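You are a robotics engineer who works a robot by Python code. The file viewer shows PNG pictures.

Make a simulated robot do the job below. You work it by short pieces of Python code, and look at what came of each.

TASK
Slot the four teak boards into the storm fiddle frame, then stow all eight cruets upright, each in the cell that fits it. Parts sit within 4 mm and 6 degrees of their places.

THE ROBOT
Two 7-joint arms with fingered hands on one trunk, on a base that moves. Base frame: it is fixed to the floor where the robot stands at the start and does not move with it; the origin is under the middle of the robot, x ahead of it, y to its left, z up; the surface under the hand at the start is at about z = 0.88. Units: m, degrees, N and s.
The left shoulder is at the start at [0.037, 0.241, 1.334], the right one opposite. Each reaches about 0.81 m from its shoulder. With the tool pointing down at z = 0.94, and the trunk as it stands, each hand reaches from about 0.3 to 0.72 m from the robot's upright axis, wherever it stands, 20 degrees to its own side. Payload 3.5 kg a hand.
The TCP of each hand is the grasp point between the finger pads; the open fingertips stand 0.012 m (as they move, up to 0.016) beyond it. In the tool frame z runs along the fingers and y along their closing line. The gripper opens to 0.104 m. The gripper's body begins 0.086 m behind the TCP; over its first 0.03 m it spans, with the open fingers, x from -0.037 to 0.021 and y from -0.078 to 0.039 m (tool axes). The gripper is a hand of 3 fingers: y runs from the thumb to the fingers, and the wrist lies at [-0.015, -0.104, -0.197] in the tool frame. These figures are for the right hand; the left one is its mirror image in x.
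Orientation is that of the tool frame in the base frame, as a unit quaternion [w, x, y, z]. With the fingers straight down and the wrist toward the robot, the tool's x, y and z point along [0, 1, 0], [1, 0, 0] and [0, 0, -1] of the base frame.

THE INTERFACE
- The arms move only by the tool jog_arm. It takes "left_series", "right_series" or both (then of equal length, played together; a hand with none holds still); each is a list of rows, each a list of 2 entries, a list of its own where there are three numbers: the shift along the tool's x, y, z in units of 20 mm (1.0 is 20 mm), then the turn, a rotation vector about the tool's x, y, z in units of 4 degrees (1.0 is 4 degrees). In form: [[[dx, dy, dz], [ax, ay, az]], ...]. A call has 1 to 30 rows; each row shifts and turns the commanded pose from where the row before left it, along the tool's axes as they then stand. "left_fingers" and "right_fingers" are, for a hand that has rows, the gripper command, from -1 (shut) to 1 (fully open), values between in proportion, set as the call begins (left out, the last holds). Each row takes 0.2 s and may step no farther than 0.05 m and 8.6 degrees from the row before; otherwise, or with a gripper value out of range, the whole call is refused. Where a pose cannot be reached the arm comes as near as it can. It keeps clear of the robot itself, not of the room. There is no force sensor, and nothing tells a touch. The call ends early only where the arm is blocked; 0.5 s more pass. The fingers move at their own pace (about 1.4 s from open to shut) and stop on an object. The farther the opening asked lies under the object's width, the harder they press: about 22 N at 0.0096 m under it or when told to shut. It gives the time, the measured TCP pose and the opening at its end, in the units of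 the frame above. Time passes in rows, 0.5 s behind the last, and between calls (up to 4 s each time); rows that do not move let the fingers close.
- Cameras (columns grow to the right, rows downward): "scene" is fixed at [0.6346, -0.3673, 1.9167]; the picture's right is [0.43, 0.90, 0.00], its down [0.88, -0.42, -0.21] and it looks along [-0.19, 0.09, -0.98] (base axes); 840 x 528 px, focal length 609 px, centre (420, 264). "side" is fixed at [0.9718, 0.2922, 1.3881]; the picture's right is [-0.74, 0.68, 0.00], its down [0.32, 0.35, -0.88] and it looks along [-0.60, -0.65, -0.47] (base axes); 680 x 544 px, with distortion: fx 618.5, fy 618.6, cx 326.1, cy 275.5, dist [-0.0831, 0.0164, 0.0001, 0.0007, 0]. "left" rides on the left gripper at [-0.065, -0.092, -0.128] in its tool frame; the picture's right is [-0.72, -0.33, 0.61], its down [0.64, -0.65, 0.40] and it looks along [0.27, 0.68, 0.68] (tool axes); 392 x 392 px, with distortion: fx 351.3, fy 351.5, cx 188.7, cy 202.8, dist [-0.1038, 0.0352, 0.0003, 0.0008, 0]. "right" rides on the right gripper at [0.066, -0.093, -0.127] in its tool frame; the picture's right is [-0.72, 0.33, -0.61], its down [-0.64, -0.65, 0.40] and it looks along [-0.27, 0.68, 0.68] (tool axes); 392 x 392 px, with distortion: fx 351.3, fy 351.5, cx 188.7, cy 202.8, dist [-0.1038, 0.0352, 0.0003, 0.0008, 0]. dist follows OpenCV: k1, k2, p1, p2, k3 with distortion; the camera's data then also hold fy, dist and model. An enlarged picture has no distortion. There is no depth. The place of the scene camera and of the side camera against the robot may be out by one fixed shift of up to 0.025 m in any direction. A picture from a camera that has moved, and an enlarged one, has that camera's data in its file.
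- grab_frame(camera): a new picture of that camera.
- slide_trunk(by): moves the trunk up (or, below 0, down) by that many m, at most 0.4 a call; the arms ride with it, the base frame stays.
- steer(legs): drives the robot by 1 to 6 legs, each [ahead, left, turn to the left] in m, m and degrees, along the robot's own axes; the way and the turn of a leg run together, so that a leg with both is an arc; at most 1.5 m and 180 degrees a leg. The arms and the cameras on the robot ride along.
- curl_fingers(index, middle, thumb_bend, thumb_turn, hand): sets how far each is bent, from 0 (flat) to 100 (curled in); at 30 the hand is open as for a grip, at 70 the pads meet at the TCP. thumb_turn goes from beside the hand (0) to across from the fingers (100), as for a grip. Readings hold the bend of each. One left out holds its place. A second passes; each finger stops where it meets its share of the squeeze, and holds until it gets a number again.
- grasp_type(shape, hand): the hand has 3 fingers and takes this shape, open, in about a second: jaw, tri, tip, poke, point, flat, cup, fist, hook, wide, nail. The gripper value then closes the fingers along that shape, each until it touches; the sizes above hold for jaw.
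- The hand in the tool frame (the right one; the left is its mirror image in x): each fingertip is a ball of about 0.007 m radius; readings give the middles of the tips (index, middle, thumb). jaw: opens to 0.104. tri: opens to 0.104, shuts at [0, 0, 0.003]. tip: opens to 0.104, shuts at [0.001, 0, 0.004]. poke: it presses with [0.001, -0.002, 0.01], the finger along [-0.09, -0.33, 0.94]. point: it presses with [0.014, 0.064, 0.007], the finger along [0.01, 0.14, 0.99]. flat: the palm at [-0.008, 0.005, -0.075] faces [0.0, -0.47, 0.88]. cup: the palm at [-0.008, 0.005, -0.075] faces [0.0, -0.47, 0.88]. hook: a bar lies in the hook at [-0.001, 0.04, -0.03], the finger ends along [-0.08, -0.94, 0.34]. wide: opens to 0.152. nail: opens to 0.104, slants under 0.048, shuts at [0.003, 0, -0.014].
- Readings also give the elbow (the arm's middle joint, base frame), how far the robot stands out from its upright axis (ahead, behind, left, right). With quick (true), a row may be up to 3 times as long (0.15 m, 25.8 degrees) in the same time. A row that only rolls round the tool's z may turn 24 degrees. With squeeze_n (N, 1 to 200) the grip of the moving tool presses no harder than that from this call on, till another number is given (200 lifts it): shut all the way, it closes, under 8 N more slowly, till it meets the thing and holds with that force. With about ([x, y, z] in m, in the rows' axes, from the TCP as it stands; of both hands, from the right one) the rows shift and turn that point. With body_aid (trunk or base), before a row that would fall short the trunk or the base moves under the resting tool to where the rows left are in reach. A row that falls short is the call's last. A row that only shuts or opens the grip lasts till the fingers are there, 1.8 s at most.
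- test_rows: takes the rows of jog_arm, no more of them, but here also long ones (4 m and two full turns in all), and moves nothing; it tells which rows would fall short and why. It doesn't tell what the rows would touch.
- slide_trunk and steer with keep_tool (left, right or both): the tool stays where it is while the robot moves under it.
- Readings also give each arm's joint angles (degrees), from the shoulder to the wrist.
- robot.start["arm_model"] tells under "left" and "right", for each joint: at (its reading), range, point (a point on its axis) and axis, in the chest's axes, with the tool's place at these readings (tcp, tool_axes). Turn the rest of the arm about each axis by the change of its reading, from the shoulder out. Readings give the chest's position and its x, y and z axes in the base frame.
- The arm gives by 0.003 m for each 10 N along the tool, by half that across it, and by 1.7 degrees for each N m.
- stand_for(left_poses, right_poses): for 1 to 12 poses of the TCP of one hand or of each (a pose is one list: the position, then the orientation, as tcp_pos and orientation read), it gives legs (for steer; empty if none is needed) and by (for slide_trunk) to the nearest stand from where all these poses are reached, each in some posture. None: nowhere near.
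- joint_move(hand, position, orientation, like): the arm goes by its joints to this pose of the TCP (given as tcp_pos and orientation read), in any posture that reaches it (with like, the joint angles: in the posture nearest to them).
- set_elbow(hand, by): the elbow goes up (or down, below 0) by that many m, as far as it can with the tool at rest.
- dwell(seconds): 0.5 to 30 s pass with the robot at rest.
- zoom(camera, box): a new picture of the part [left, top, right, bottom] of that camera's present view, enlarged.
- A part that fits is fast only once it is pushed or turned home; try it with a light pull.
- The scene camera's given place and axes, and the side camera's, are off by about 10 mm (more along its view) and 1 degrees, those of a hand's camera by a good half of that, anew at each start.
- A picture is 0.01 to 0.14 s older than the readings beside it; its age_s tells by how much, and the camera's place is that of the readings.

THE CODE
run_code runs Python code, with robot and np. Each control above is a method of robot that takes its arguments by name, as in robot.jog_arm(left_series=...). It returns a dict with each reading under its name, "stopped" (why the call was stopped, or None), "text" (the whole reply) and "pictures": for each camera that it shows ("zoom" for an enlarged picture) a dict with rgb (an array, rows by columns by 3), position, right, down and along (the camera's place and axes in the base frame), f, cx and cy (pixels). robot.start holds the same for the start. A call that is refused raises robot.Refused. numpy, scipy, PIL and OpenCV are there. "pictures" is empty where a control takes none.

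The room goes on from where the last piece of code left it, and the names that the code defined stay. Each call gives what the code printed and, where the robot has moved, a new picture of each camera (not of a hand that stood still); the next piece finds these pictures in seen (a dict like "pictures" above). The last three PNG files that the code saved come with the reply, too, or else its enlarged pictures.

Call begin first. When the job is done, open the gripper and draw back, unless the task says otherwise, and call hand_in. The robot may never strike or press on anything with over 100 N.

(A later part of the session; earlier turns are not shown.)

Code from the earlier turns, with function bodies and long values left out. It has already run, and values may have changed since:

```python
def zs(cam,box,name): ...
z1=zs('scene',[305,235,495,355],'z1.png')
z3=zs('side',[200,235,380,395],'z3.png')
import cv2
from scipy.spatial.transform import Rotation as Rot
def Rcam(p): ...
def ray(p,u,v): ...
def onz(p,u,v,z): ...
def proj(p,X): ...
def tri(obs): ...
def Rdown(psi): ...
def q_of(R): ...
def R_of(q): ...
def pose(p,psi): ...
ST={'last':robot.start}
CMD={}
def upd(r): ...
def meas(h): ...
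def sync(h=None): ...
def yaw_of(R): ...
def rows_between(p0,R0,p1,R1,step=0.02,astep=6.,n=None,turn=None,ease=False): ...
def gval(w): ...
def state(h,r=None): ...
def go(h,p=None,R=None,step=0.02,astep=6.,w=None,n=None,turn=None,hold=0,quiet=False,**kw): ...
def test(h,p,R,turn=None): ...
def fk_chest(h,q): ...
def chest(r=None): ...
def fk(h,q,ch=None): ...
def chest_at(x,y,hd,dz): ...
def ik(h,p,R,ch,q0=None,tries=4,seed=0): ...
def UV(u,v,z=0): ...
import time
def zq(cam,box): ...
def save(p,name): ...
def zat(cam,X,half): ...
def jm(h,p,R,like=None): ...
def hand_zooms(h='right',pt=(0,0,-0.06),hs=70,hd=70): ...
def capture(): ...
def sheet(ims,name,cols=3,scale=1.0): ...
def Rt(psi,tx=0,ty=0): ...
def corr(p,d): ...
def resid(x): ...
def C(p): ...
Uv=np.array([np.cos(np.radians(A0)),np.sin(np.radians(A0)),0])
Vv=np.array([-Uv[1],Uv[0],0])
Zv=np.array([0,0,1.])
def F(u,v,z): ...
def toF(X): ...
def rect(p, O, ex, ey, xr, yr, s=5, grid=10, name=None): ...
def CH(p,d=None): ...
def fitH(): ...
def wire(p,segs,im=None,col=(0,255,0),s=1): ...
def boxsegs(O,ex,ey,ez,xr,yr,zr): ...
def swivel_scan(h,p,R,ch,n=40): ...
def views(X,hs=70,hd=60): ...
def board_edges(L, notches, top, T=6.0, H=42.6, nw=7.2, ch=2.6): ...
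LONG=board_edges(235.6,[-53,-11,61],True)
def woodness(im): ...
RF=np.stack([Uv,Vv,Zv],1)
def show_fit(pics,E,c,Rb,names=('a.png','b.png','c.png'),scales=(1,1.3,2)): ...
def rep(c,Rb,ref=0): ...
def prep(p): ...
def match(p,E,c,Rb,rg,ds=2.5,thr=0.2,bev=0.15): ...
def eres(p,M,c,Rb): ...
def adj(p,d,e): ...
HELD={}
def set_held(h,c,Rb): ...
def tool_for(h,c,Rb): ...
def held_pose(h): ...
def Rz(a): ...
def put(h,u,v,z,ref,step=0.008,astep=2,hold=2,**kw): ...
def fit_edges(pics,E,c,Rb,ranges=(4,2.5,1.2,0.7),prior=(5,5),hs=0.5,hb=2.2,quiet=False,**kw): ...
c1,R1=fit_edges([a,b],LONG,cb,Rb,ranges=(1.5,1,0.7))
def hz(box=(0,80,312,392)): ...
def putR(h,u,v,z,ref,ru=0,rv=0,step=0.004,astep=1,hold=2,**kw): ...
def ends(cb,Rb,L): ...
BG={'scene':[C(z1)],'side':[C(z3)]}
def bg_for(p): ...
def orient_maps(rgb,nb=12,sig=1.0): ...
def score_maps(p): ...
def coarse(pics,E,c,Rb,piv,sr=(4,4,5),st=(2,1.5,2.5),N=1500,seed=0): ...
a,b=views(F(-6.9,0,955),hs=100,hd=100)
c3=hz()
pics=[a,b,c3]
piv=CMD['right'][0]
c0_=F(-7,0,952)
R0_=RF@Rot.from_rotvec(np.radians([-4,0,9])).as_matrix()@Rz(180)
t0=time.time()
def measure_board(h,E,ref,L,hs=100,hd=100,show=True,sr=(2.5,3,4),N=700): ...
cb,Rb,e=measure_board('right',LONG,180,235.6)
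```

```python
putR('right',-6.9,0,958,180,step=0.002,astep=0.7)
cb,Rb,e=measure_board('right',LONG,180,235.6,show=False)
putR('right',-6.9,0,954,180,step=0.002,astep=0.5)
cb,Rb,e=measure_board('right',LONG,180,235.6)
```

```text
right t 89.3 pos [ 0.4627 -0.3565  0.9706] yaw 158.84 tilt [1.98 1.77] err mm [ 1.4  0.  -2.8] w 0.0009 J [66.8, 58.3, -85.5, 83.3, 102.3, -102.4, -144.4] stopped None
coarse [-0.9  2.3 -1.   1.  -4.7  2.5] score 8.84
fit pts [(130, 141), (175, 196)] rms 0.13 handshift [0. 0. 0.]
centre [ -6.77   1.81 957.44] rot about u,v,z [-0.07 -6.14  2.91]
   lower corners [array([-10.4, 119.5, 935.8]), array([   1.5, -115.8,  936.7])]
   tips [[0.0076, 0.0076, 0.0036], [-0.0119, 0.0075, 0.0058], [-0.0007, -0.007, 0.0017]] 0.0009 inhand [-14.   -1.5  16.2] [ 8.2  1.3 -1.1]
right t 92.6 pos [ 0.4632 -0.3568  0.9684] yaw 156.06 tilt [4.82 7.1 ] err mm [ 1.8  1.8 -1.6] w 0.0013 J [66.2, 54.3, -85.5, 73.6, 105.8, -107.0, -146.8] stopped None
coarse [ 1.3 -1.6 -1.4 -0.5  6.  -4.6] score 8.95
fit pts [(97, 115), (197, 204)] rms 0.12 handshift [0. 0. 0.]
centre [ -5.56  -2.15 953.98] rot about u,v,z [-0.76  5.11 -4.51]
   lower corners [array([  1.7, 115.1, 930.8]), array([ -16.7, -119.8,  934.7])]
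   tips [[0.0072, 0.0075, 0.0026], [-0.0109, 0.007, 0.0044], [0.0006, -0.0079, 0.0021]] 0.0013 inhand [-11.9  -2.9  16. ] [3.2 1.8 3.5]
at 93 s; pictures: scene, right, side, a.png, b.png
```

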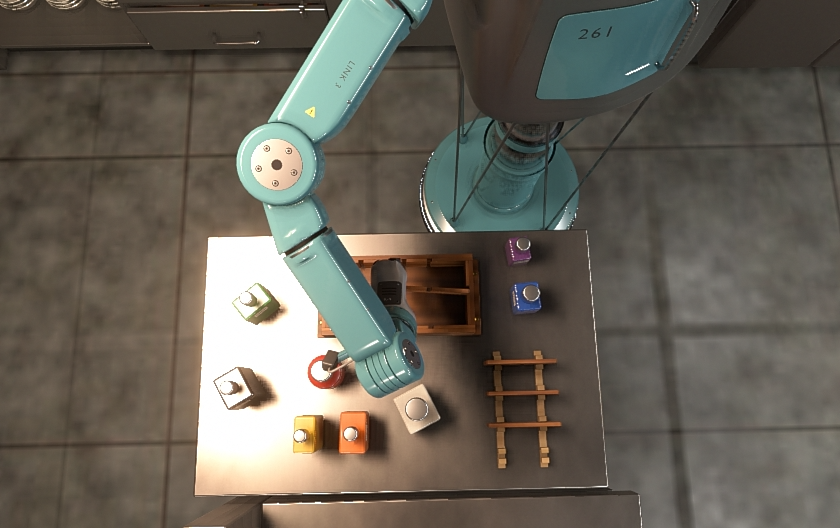

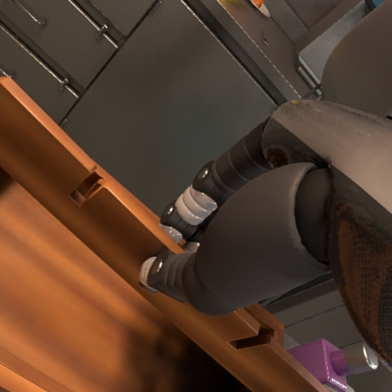

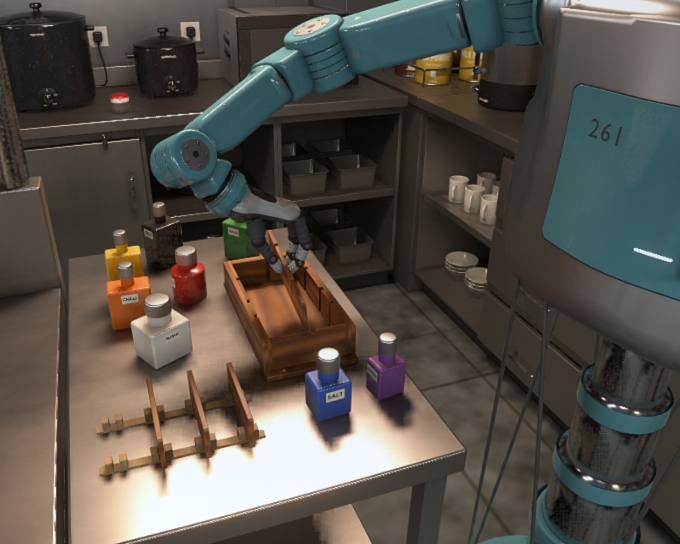

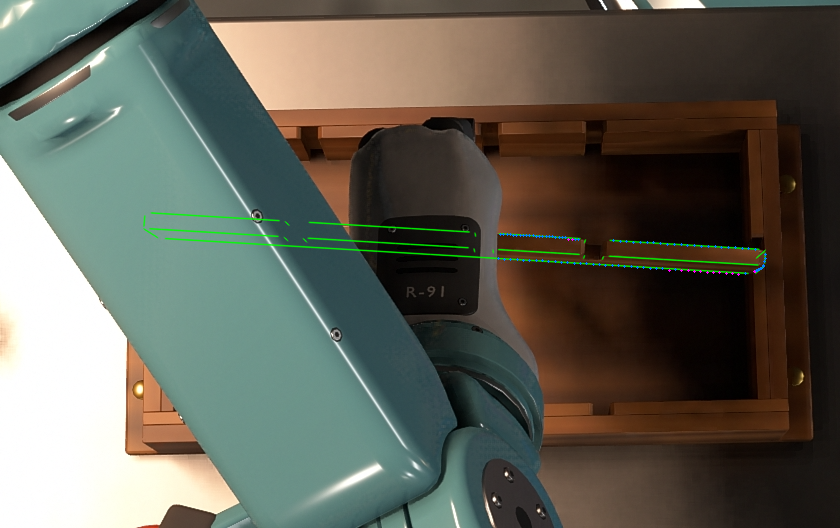

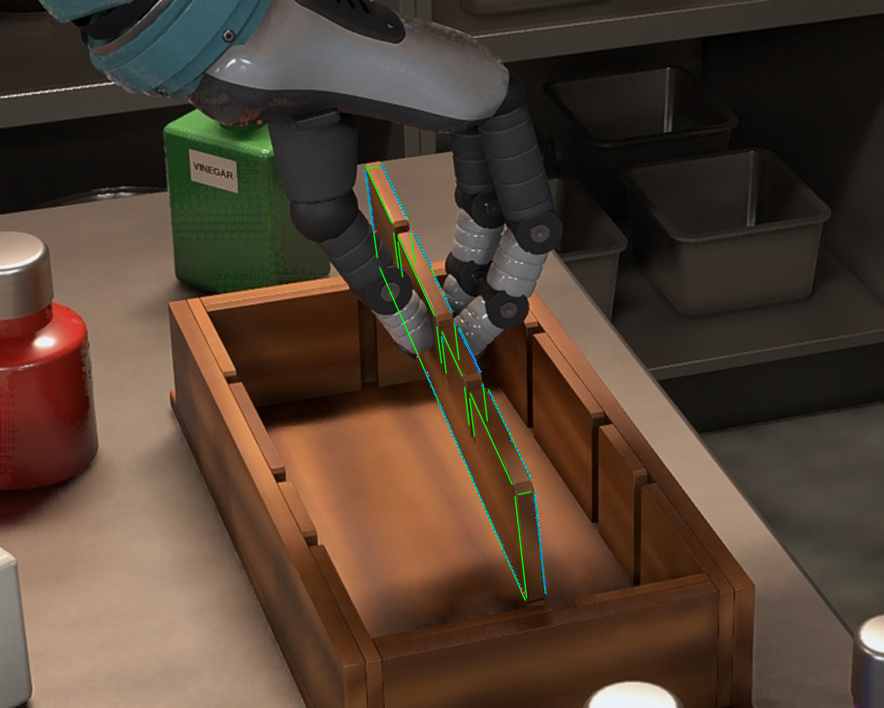

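```python
def tips(h='right'): print('   tips',ST['last'][h+'_fingertips'],ST['last'][h+'_grip_width'],ST['last'][h+'_bend'])
def handonly():
    p=zq('right',(0,80,312,392));return p['rgb']
ims=[handonly()]
for k in range(2):
    go('right',hold=3,quiet=True);tips();ims.append(handonly())
for k in range(3):
    go('right',CMD['right'][0]+np.array([0,0,0.003]),step=0.001,hold=1,quiet=True);tips();ims.append(handonly())
sheet(ims,'a.png',3)
```

```text
tips [[0.0072, 0.0075, 0.0026], [-0.0109, 0.007, 0.0044], [0.0006, -0.0079, 0.0021]] 0.0013 [70.0, 70.0, 70.0, 100.0]
   tips [[0.0058, 0.0064, 0.0031], [-0.0109, 0.007, 0.0044], [0.0006, -0.0079, 0.0021]] 0.0011 [70.0, 70.0, 69.0, 100.0]
   tips [[0.0058, 0.0064, 0.0031], [-0.0109, 0.007, 0.0044], [0.0006, -0.0079, 0.0021]] 0.0011 [70.0, 70.0, 69.0, 100.0]
   tips [[0.0058, 0.0064, 0.0031], [-0.0109, 0.007, 0.0044], [0.0006, -0.0079, 0.0021]] 0.0011 [70.0, 70.0, 69.0, 100.0]
   tips [[0.0058, 0.0064, 0.0031], [-0.0109, 0.007, 0.0044], [0.0006, -0.0079, 0.0021]] 0.0011 [70.0, 70.0, 69.0, 100.0]
at 97 s; pictures: scene, right, side, a.png
```

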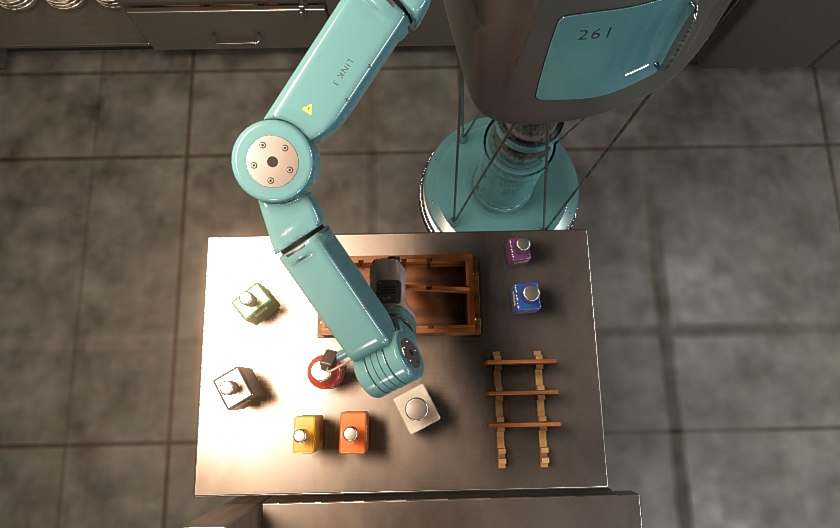

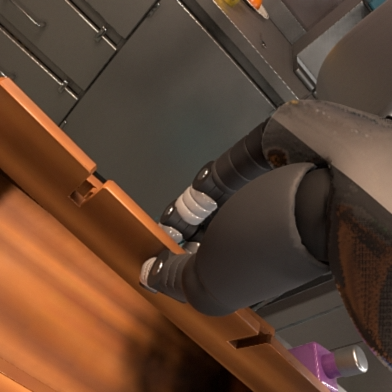

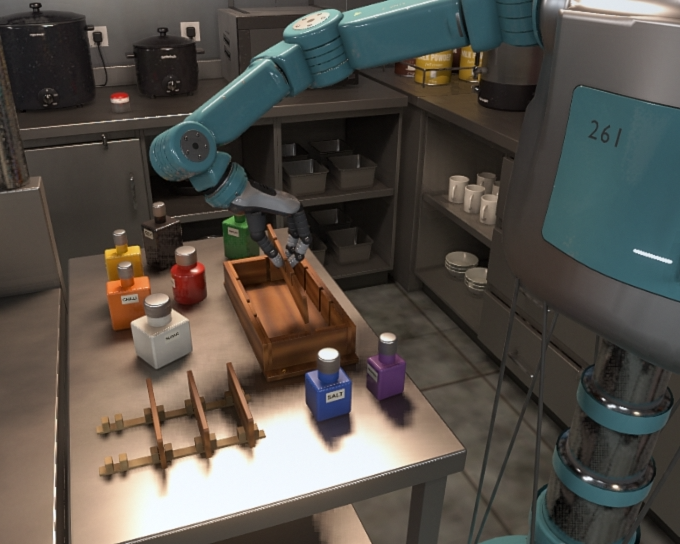

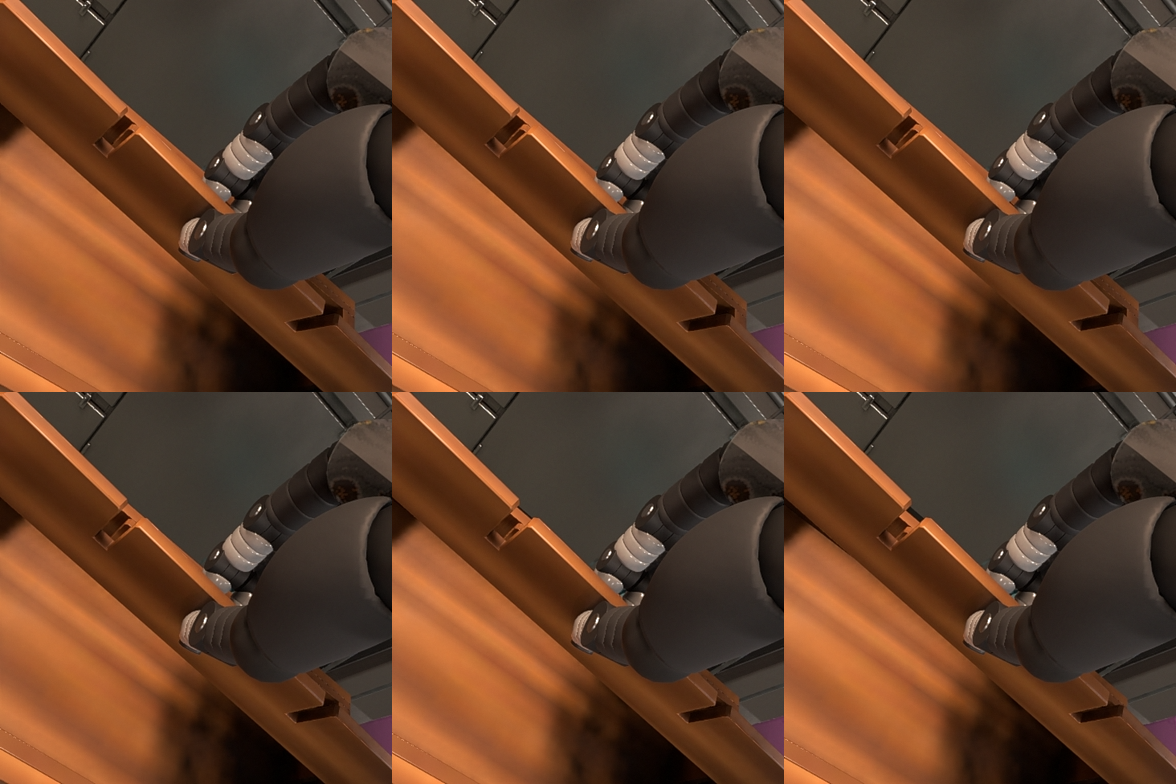

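```python
cb,Rb,e=measure_board('right',LONG,180,235.6,show=False)
pT,RT=tool_for('right',F(-6.9,0,962),RF@Rz(180));p0,R0=CMD['right'];rv=Rot.from_matrix(R0.T@RT).as_rotvec()
ims=[]
for k in range(1,7):
    go('right',p0+(pT-p0)*k/6,R0@Rot.from_rotvec(rv*k/6).as_matrix(),n=3,hold=0,quiet=True);tips();ims.append(handonly())
cb,Rb,e=measure_board('right',LONG,180,235.6)
sheet(ims,'c.png',3)
```

```text
coarse [-0.1 -0.2  0.7 -1.7  1.1  0.6] score 8.66
fit pts [(94, 105), (185, 196)] rms 0.12 handshift [0. 0. 0.]
centre [ -5.43  -2.9  964.47] rot about u,v,z [-1.15  4.88 -3.93]
   lower corners [array([  0.7, 114.2, 940.5]), array([ -15.2, -120.8,  946. ])]
   tips [[0.0058, 0.0064, 0.0031], [-0.0109, 0.007, 0.0044], [0.0006, -0.0079, 0.0021]] 0.0011 inhand [-11.2  -2.8  14.5] [3.4 2.2 2.9]
   tips [[0.0058, 0.0064, 0.0031], [-0.0109, 0.007, 0.0044], [0.0006, -0.0079, 0.0021]] 0.0011 [70.0, 70.0, 69.0, 100.0]
   tips [[0.0058, 0.0064, 0.0031], [-0.0109, 0.007, 0.0044], [0.0006, -0.0079, 0.0021]] 0.0011 [70.0, 70.0, 69.0, 100.0]
   tips [[0.0058, 0.0064, 0.0031], [-0.0109, 0.007, 0.0044], [0.0006, -0.0079, 0.0021]] 0.0011 [70.0, 70.0, 69.0, 100.0]
   tips [[0.0049, 0.0068, 0.0034], [-0.0109, 0.007, 0.0044], [0.0, -0.0074, 0.0025]] 0.001 [70.0, 70.0, 69.0, 100.0]
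   tips [[0.0026, 0.0057, 0.0036], [-0.0109, 0.007, 0.0044], [-0.0016, -0.0091, 0.0029]] 0.001 [71.0, 70.0, 70.0, 100.0]
   tips [[0.0026, 0.0057, 0.0036], [-0.0109, 0.007, 0.0044], [-0.0015, -0.008, 0.0024]] 0.0015 [71.0, 70.0, 69.0, 100.0]
coarse [ 0.1  2.4 -2.   2.3  1.9  1.9] score 8.45
fit pts [(107, 123), (184, 198)] rms 0.13 handshift [0. 0. 0.]
centre [ -6.96   3.4  961.41] rot about u,v,z [1.98 0.89 2.18]
   lower corners [array([-11.8, 121.8, 944.2]), array([  -2.8, -113.5,  936. ])]
   tips [[0.0026, 0.0057, 0.0036], [-0.0109, 0.007, 0.0044], [-0.0015, -0.008, 0.0024]] 0.0015 inhand [-14.5  -2.9  15.2] [2.5 0.3 0.7]
at 102 s; pictures: scene, right, side, a.png, b.png, c.png
```

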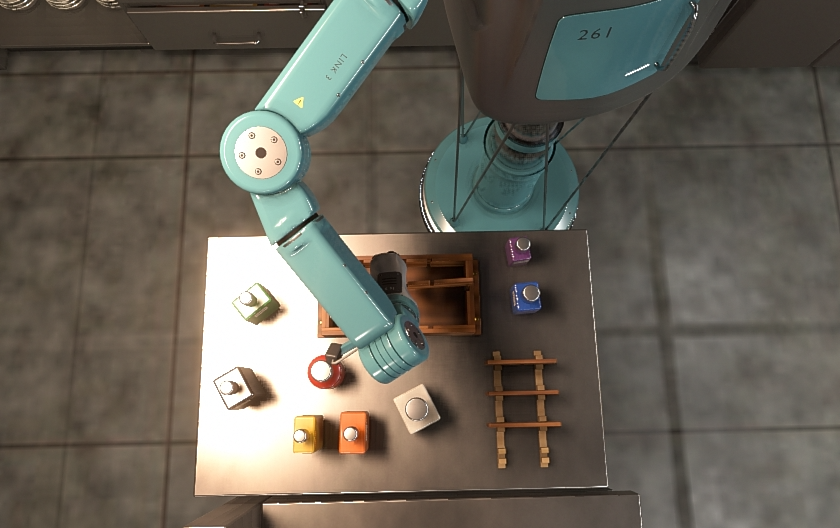

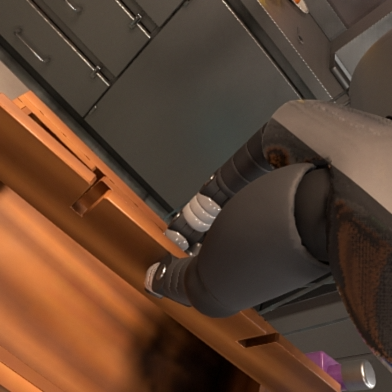

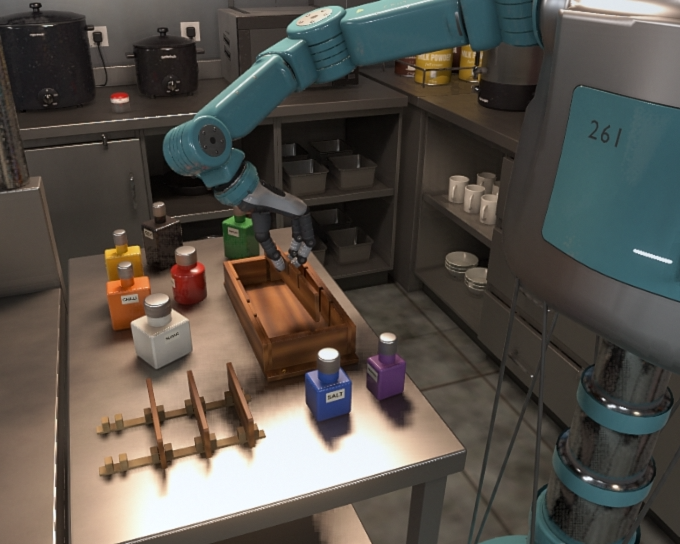

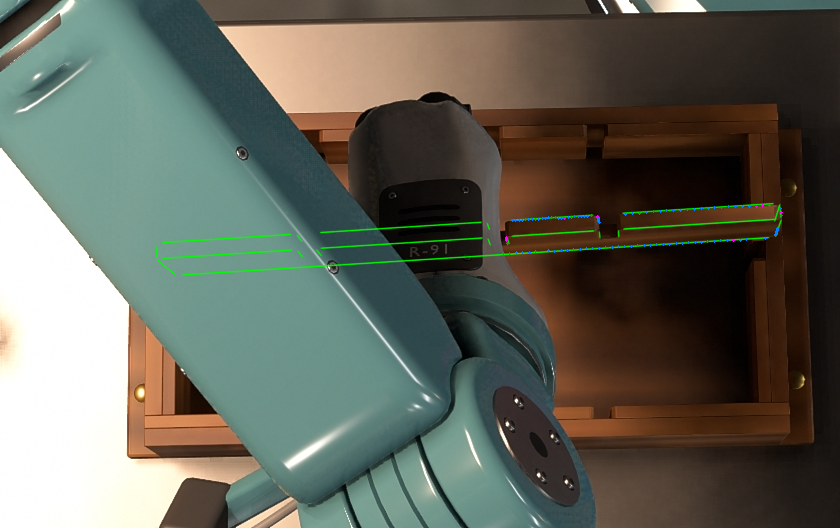

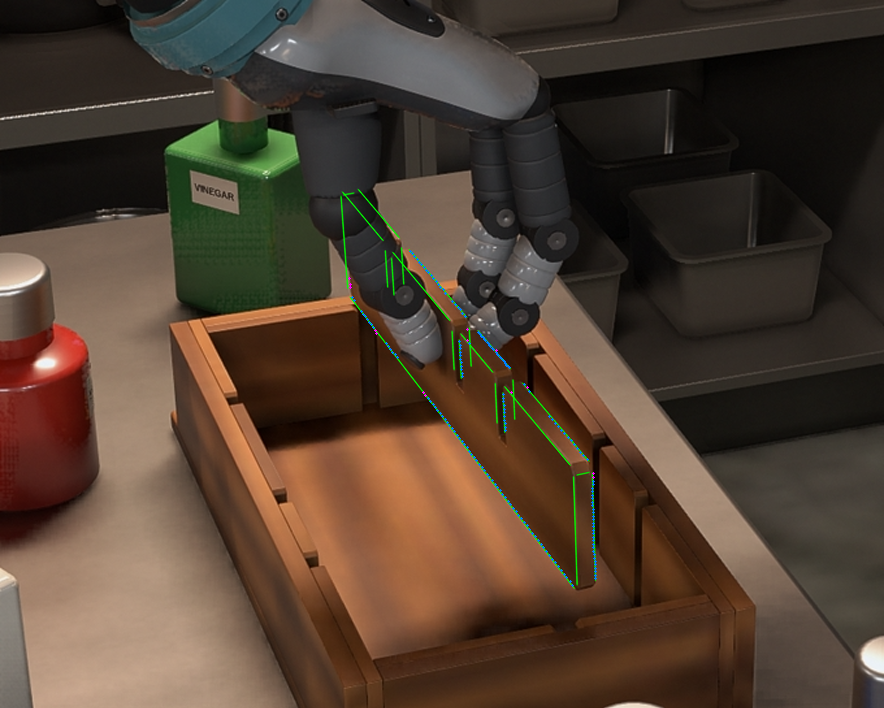

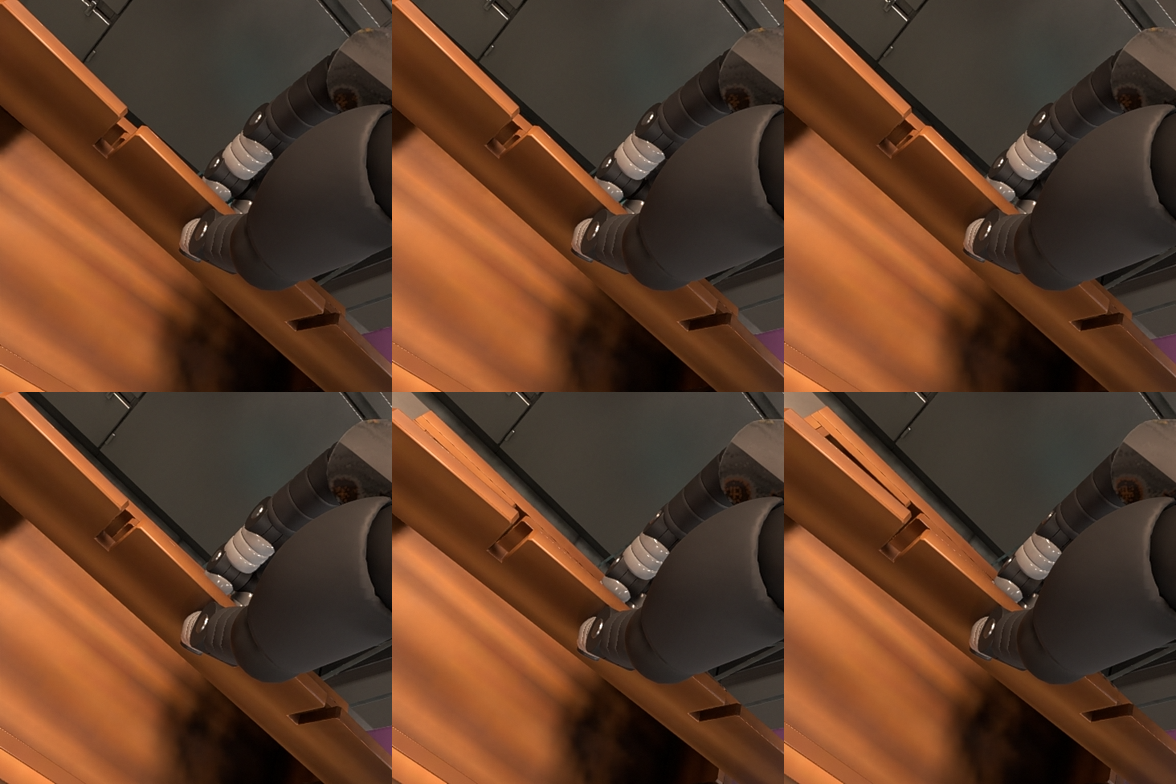

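```python
def align_flat(h,cb,Rb,L,tgtA,tgtB,zlow,step=0.002,astep=0.5):
    # bring lower corners (y=-L/2 -> tgtA, y=+L/2 -> tgtB; frame uv) by yaw + shift; lowest corner to zlow
    A,B=[toF(cb+Rb@np.array([0,y,-21.3])/1000) for y in (-L/2,L/2)]
    tA,tB=np.array(tgtA,float),np.array(tgtB,float);d=(B-A)[:2];t=tB-tA
    da=np.degrees(np.arctan2(d[0]*t[1]-d[1]*t[0],d@t));m=F(*((A+B)/2));mT=F(*((tA+tB)/2),(A[2]+B[2])/2+zlow-min(A[2],B[2]))
    p,R=CMD[h];print('   yaw by %.2f shift'%da,(toF(mT)-toF(m)).round(1))
    return go(h,mT+Rz(da)@(p-m),Rz(da)@R,step=step,astep=astep,hold=1,quiet=True)
align_flat('right',cb,Rb,235.6,(-6.9,117.8),(-6.9,-117.8),932)
cb,Rb,e=measure_board('right',LONG,180,235.6)
```

```text
yaw by -2.17 shift [ 0.4 -4.1 -4. ]
coarse [-2.1  0.2 -0.4  2.  -3.9 -1.1] score 9.76
fit pts [(124, 138), (194, 216)] rms 0.13 handshift [0. 0. 0.]
centre [ -7.51  -0.6  957.25] rot about u,v,z [ 3.65 -3.95 -0.94]
   lower corners [array([ -4.4, 118.3, 943.6]), array([  -7.7, -116.8,  928.5])]
   tips [[0.0054, 0.0082, 0.0031], [-0.0117, 0.0061, 0.0036], [-0.0021, -0.0079, 0.0024]] 0.0018 inhand [-14.7  -2.   15.4] [ 7.3 -1.3  1.5]
at 104 s; pictures: scene, right, side, a.png, b.png
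```

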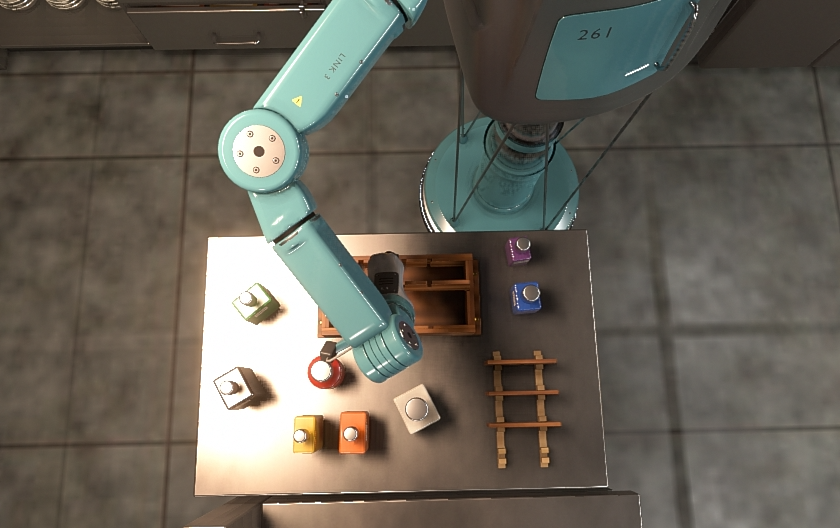

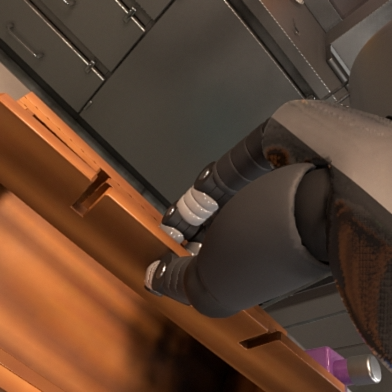

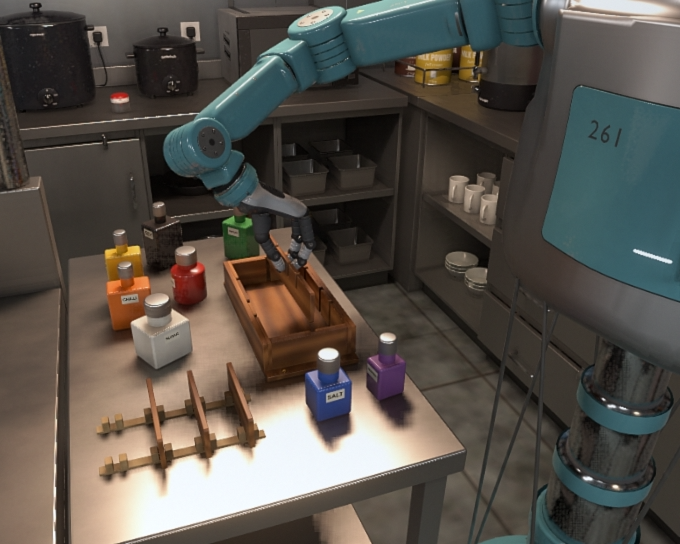

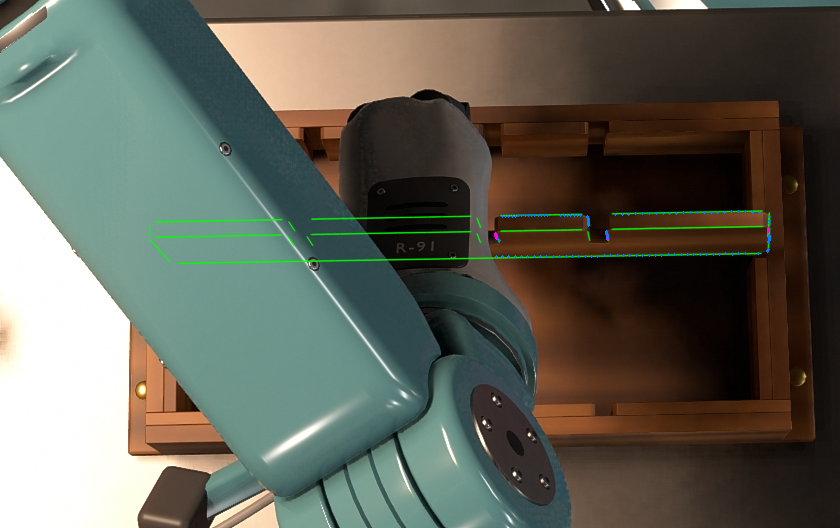

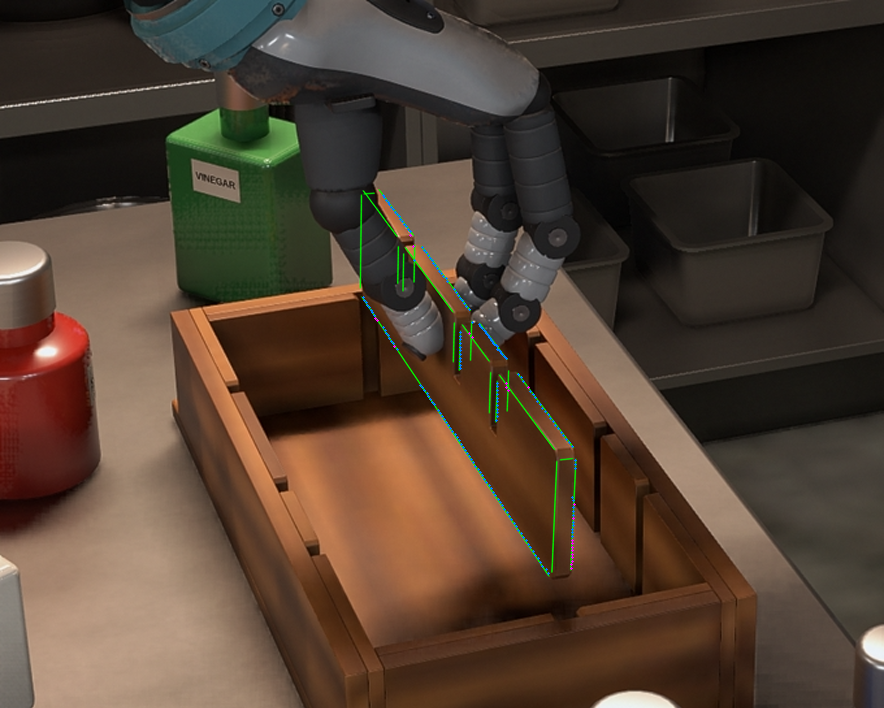

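```python
def shift(h,du=0,dv=0,dz=0,step=0.002,hold=1,**kw):
    return go(h,CMD[h][0]+(du*Uv+dv*Vv+dz*Zv)/1000,step=step,hold=hold,quiet=True,**kw)
shift('right',0,0,-3,step=0.0015,hold=0);shift('right',-0.6,0,-4,step=0.0015)
cb,Rb,e=measure_board('right',LONG,180,235.6)
```

```text
coarse [ 2.2 -0.6  0.2  0.2  6.9  1.7] score 8.59
fit pts [(115, 140), (178, 195)] rms 0.16 handshift [0. 0. 0.]
centre [ -7.76  -1.75 950.84] rot about u,v,z [2.9  2.22 0.96]
   lower corners [array([-10.5, 116.9, 935.6]), array([  -6.7, -118.3,  923.6])]
   tips [[0.0116, 0.0057, 0.0035], [-0.0108, 0.0066, 0.003], [0.0011, -0.0098, 0.003]] 0.0007 inhand [-13.5  -2.3  14.8] [ 1.1 -0.6 -0.2]
at 106 s; pictures: scene, right, side, a.png, b.png
```

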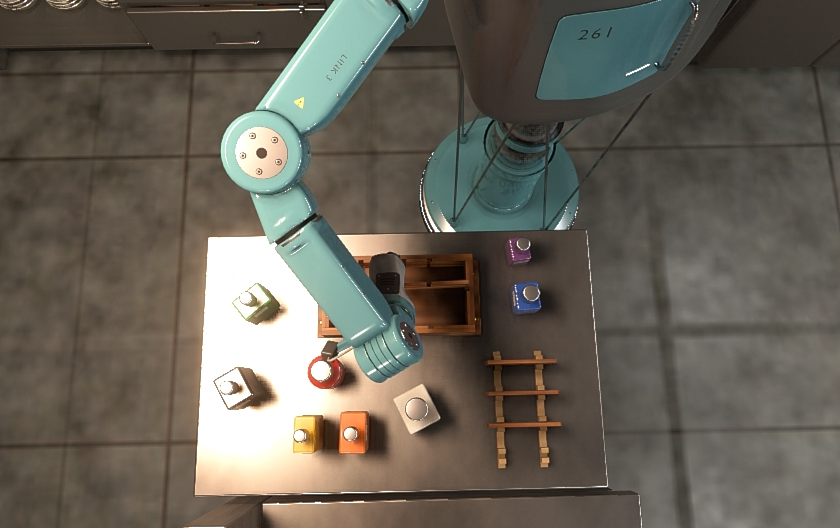

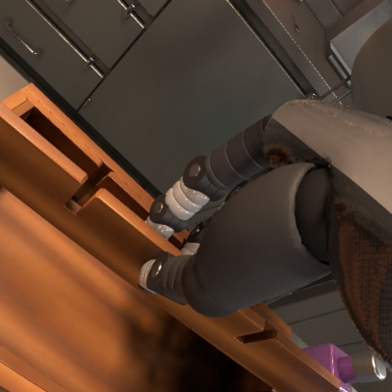

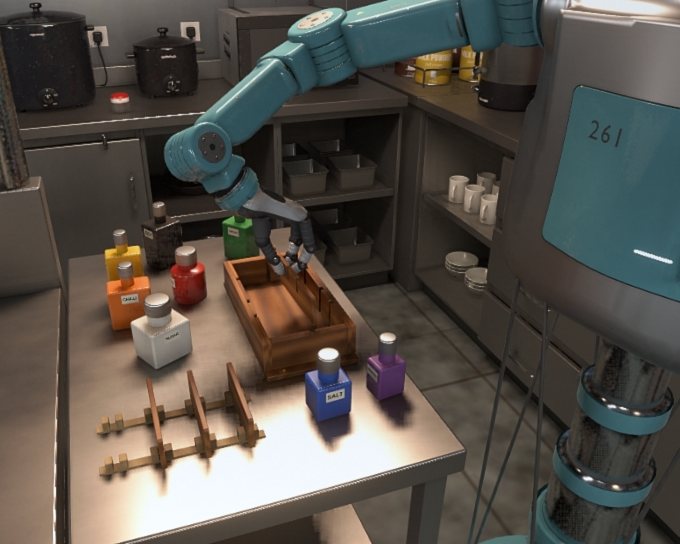

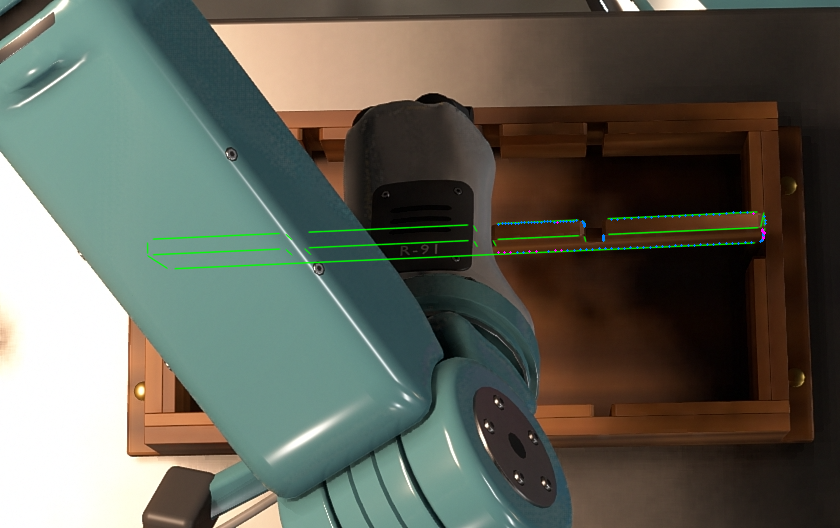

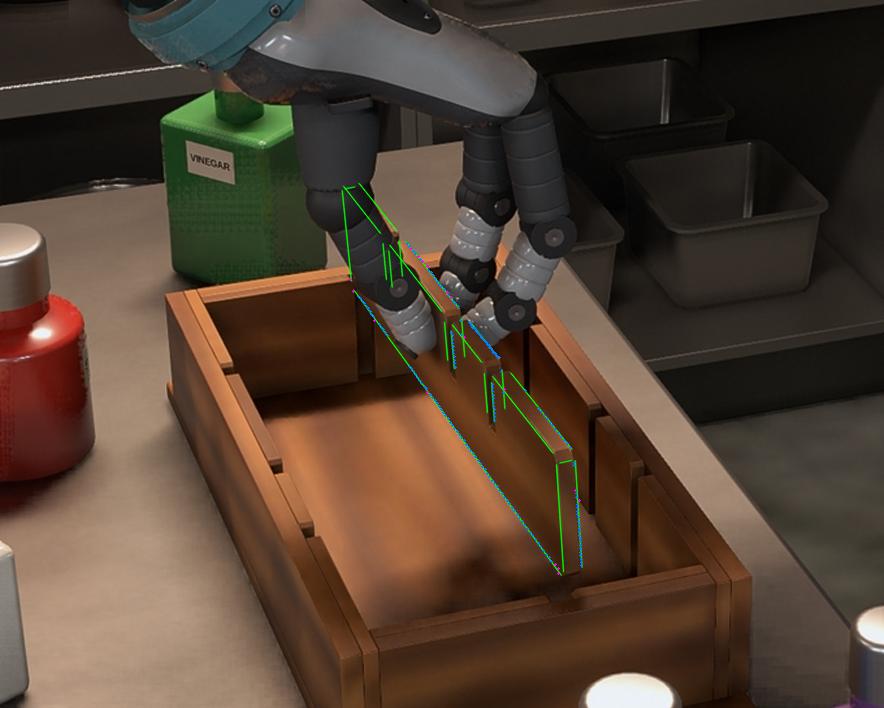

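```python
def swing(h,piv,ru=0,rv=0,rz=0,du=0,dv=0,dz=0,step=0.002,astep=0.5,hold=1):
    Rr=Rot.from_rotvec(RF@np.radians([ru,rv,rz])).as_matrix();p,R=CMD[h]
    return go(h,piv+Rr@(p-piv)+(du*Uv+dv*Vv+dz*Zv)/1000,Rr@R,step=step,astep=astep,hold=hold,quiet=True)
swing('right',F(-6.7,-118.3,923.6),ru=-1.2,rz=-0.8,dv=0.7)
cb,Rb,e=measure_board('right',LONG,180,235.6)
```

```text
coarse [-1.1 -0.3 -0.5  0.7 -2.7 -0.7] score 8.91
fit pts [(125, 136), (192, 201)] rms 0.12 handshift [0. 0. 0.]
centre [ -6.47  -1.21 947.75] rot about u,v,z [ 1.74 -1.76 -0.4 ]
   lower corners [array([ -5. , 117.2, 930.1]), array([  -6.6, -118.3,  922.9])]
   tips [[0.0083, 0.0074, 0.0041], [-0.0111, 0.0071, 0.0044], [0.001, -0.0083, 0.0032]] 0.0007 inhand [-12.8  -2.   15.4] [ 5.1 -0.6  0.3]
at 107 s; pictures: scene, right, side, a.png, b.png
```

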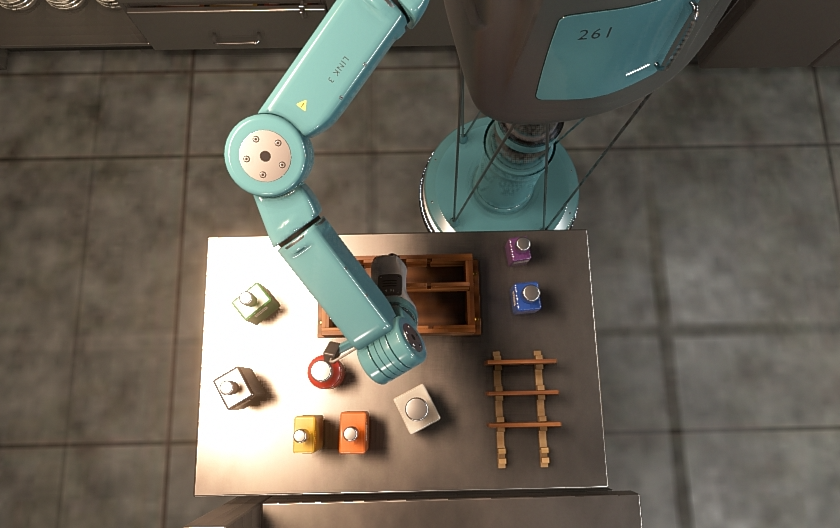

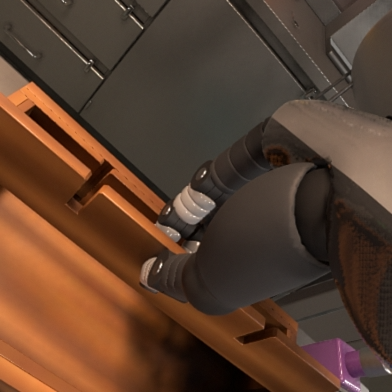

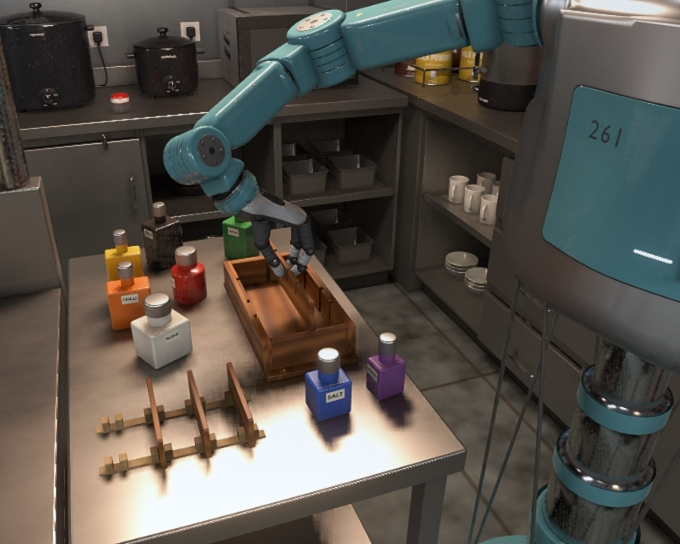

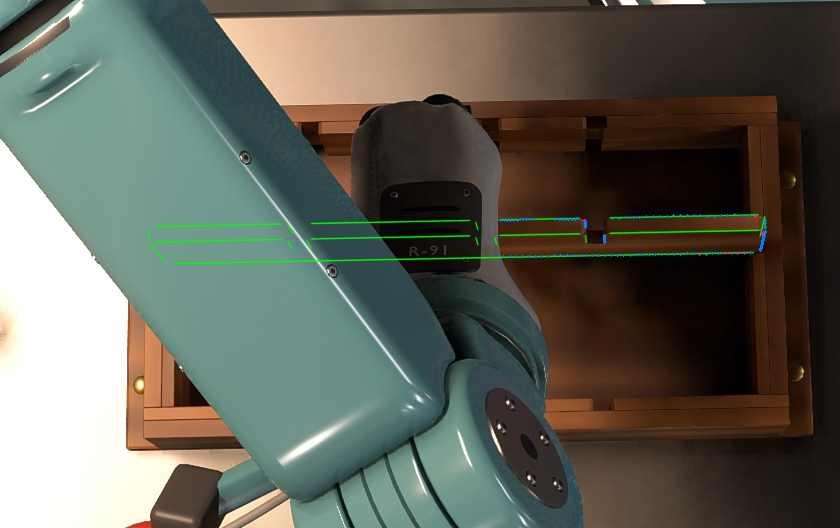

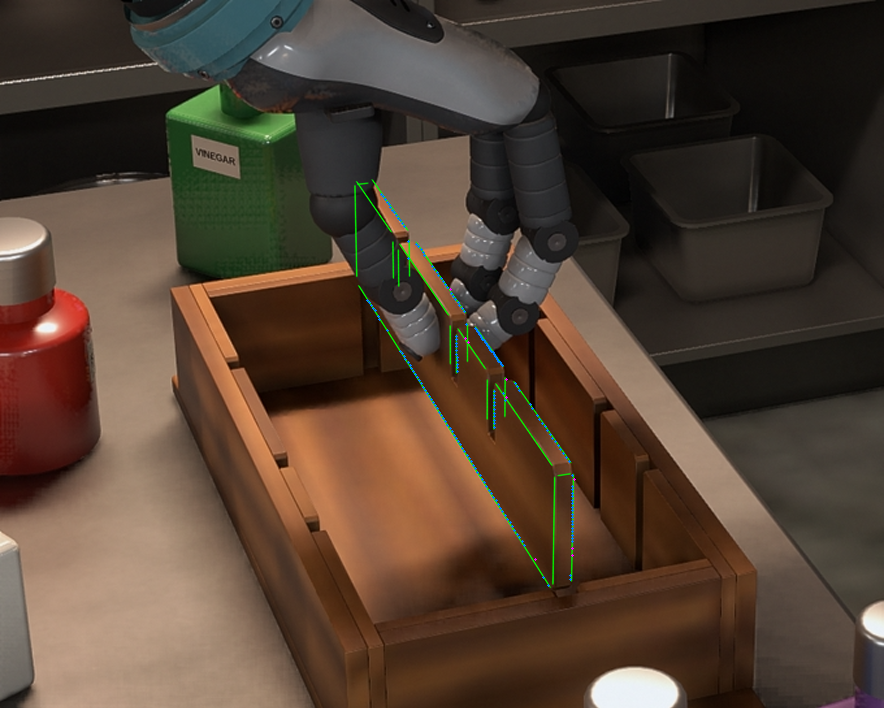

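```python
shift('right',-0.7,0.5,-5,step=0.002)
cb,Rb,e=measure_board('right',LONG,180,235.6)
```

```text
coarse [ 0.3  0.9  1.  -1.8  0.6  0.3] score 8.66
fit pts [(133, 140), (171, 179)] rms 0.13 handshift [0. 0. 0.]
centre [ -7.35  -0.63 942.39] rot about u,v,z [-0.17 -1.87 -0.05]
   lower corners [array([ -6.5, 117.1, 920.8]), array([  -6.8, -118.5,  921.5])]
   tips [[0.0083, 0.0074, 0.0041], [-0.0111, 0.0071, 0.0044], [0.001, -0.0083, 0.0032]] 0.0007 inhand [-12.9  -1.9  15.8] [ 5.2  1.3 -0. ]
at 108 s; pictures: scene, right, side, a.png, b.png
```

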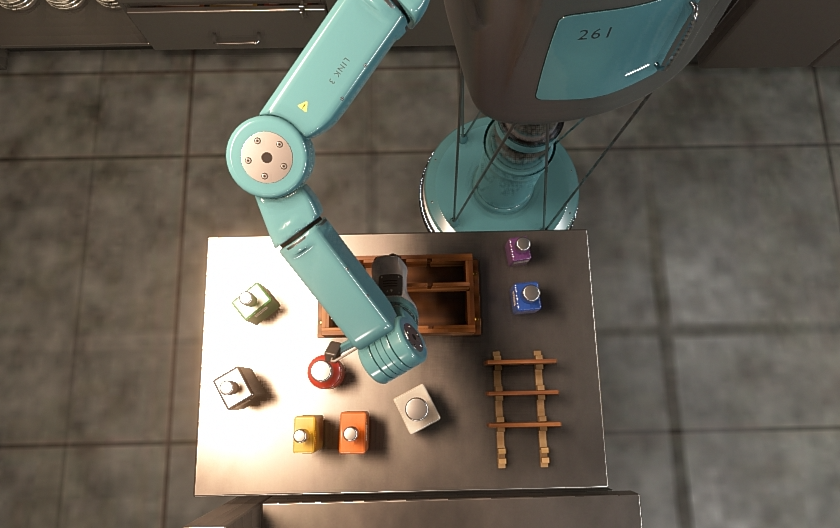

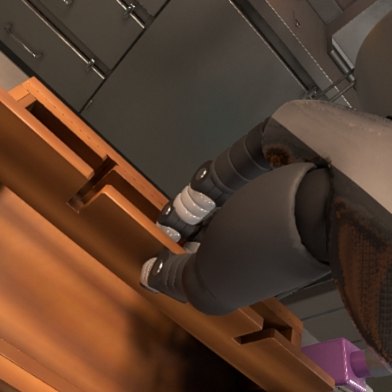

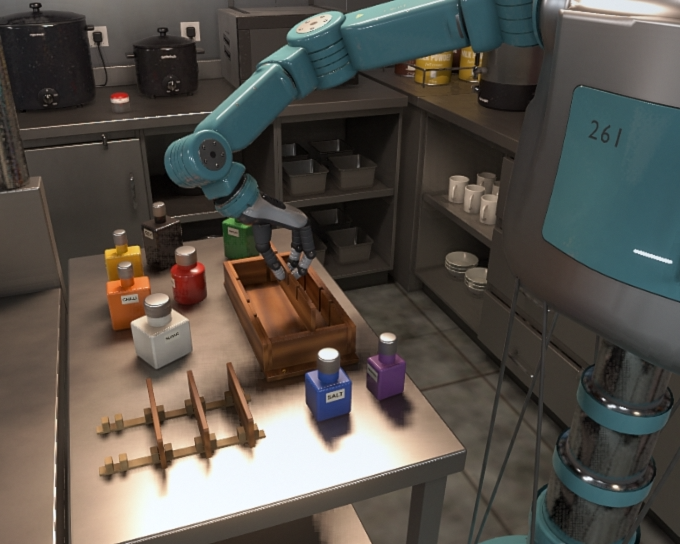

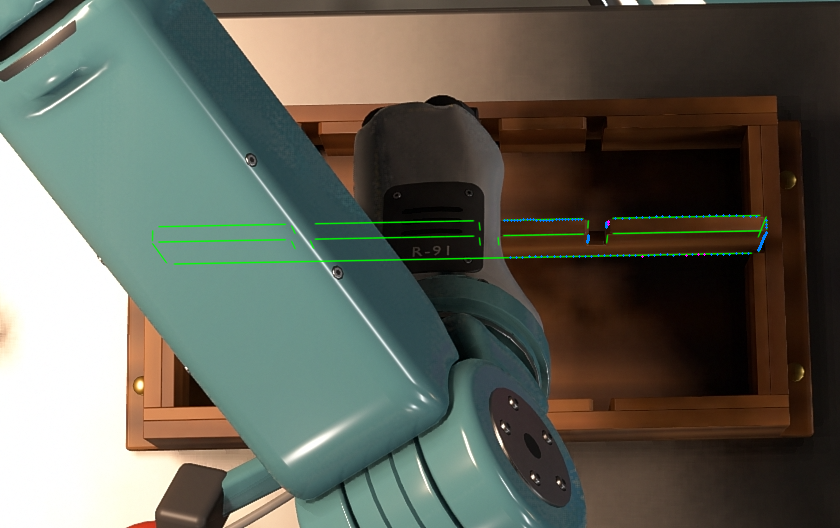

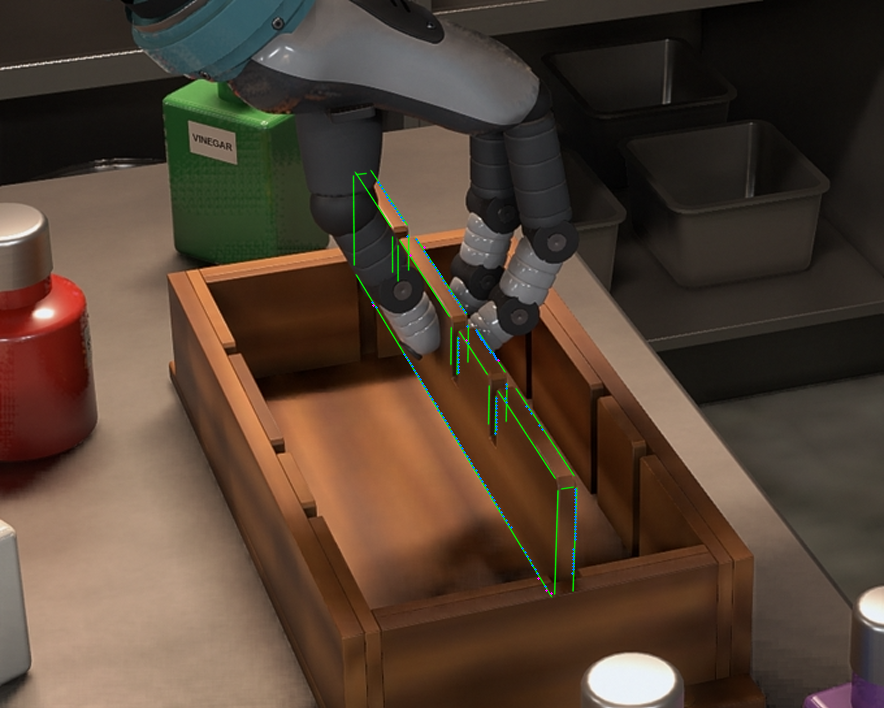

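```python
shift('right',0.6,0.5,-16,step=0.003)
cb,Rb,e=measure_board('right',LONG,180,235.6,show=False,sr=(1,1,1))
shift('right',0,0,-18,step=0.003)
state('right')
cb,Rb,e=measure_board('right',LONG,180,235.6,sr=(1,1,1))
```

```text
coarse [-1.   2.  -3.6 -0.1  1.4 -1.4] score 7.28
fit pts [(101, 127), (149, 159)] rms 0.14 handshift [0. 0. 0.]
centre [ -6.86   0.5  925.53] rot about u,v,z [-5.   -0.41 -0.12]
   lower corners [array([ -6.4, 116. , 894. ]), array([  -7. , -118.7,  914.6])]
   tips [[0.0039, 0.0077, 0.0032], [-0.0111, 0.0071, 0.0044], [0.0003, -0.0086, 0.0031]] 0.0013 inhand [-13.5  -1.8  16.7] [3.8 6.1 0.2]
right t 111.1 pos [ 0.463  -0.3565  0.9289] yaw 157.27 tilt [2.77 2.67] err mm [2.5 0.6 4.9] w 0.0027 J [63.6, 54.4, -87.4, 75.1, 102.0, -98.9, -148.4] stopped None
coarse [-0.1 -1.5  8.4  2.2  1.4 -0.1] score 5.67
fit pts [(96, 118), (120, 151)] rms 0.12 handshift [0. 0. 0.]
centre [ -6.29   0.19 921.71] rot about u,v,z [-7.91 -0.44  0.57]
   lower corners [array([ -7.2, 113.9, 884.4]), array([  -5. , -119.4,  916.8])]
   tips [[0.0035, 0.0085, 0.0029], [-0.0106, 0.0081, 0.0032], [-0.0003, -0.0075, 0.0019]] 0.0027 inhand [-13.5  -1.5   2.5] [ 3.8  9.1 -0.4]
at 111 s; pictures: scene, right, side, a.png, b.png
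```

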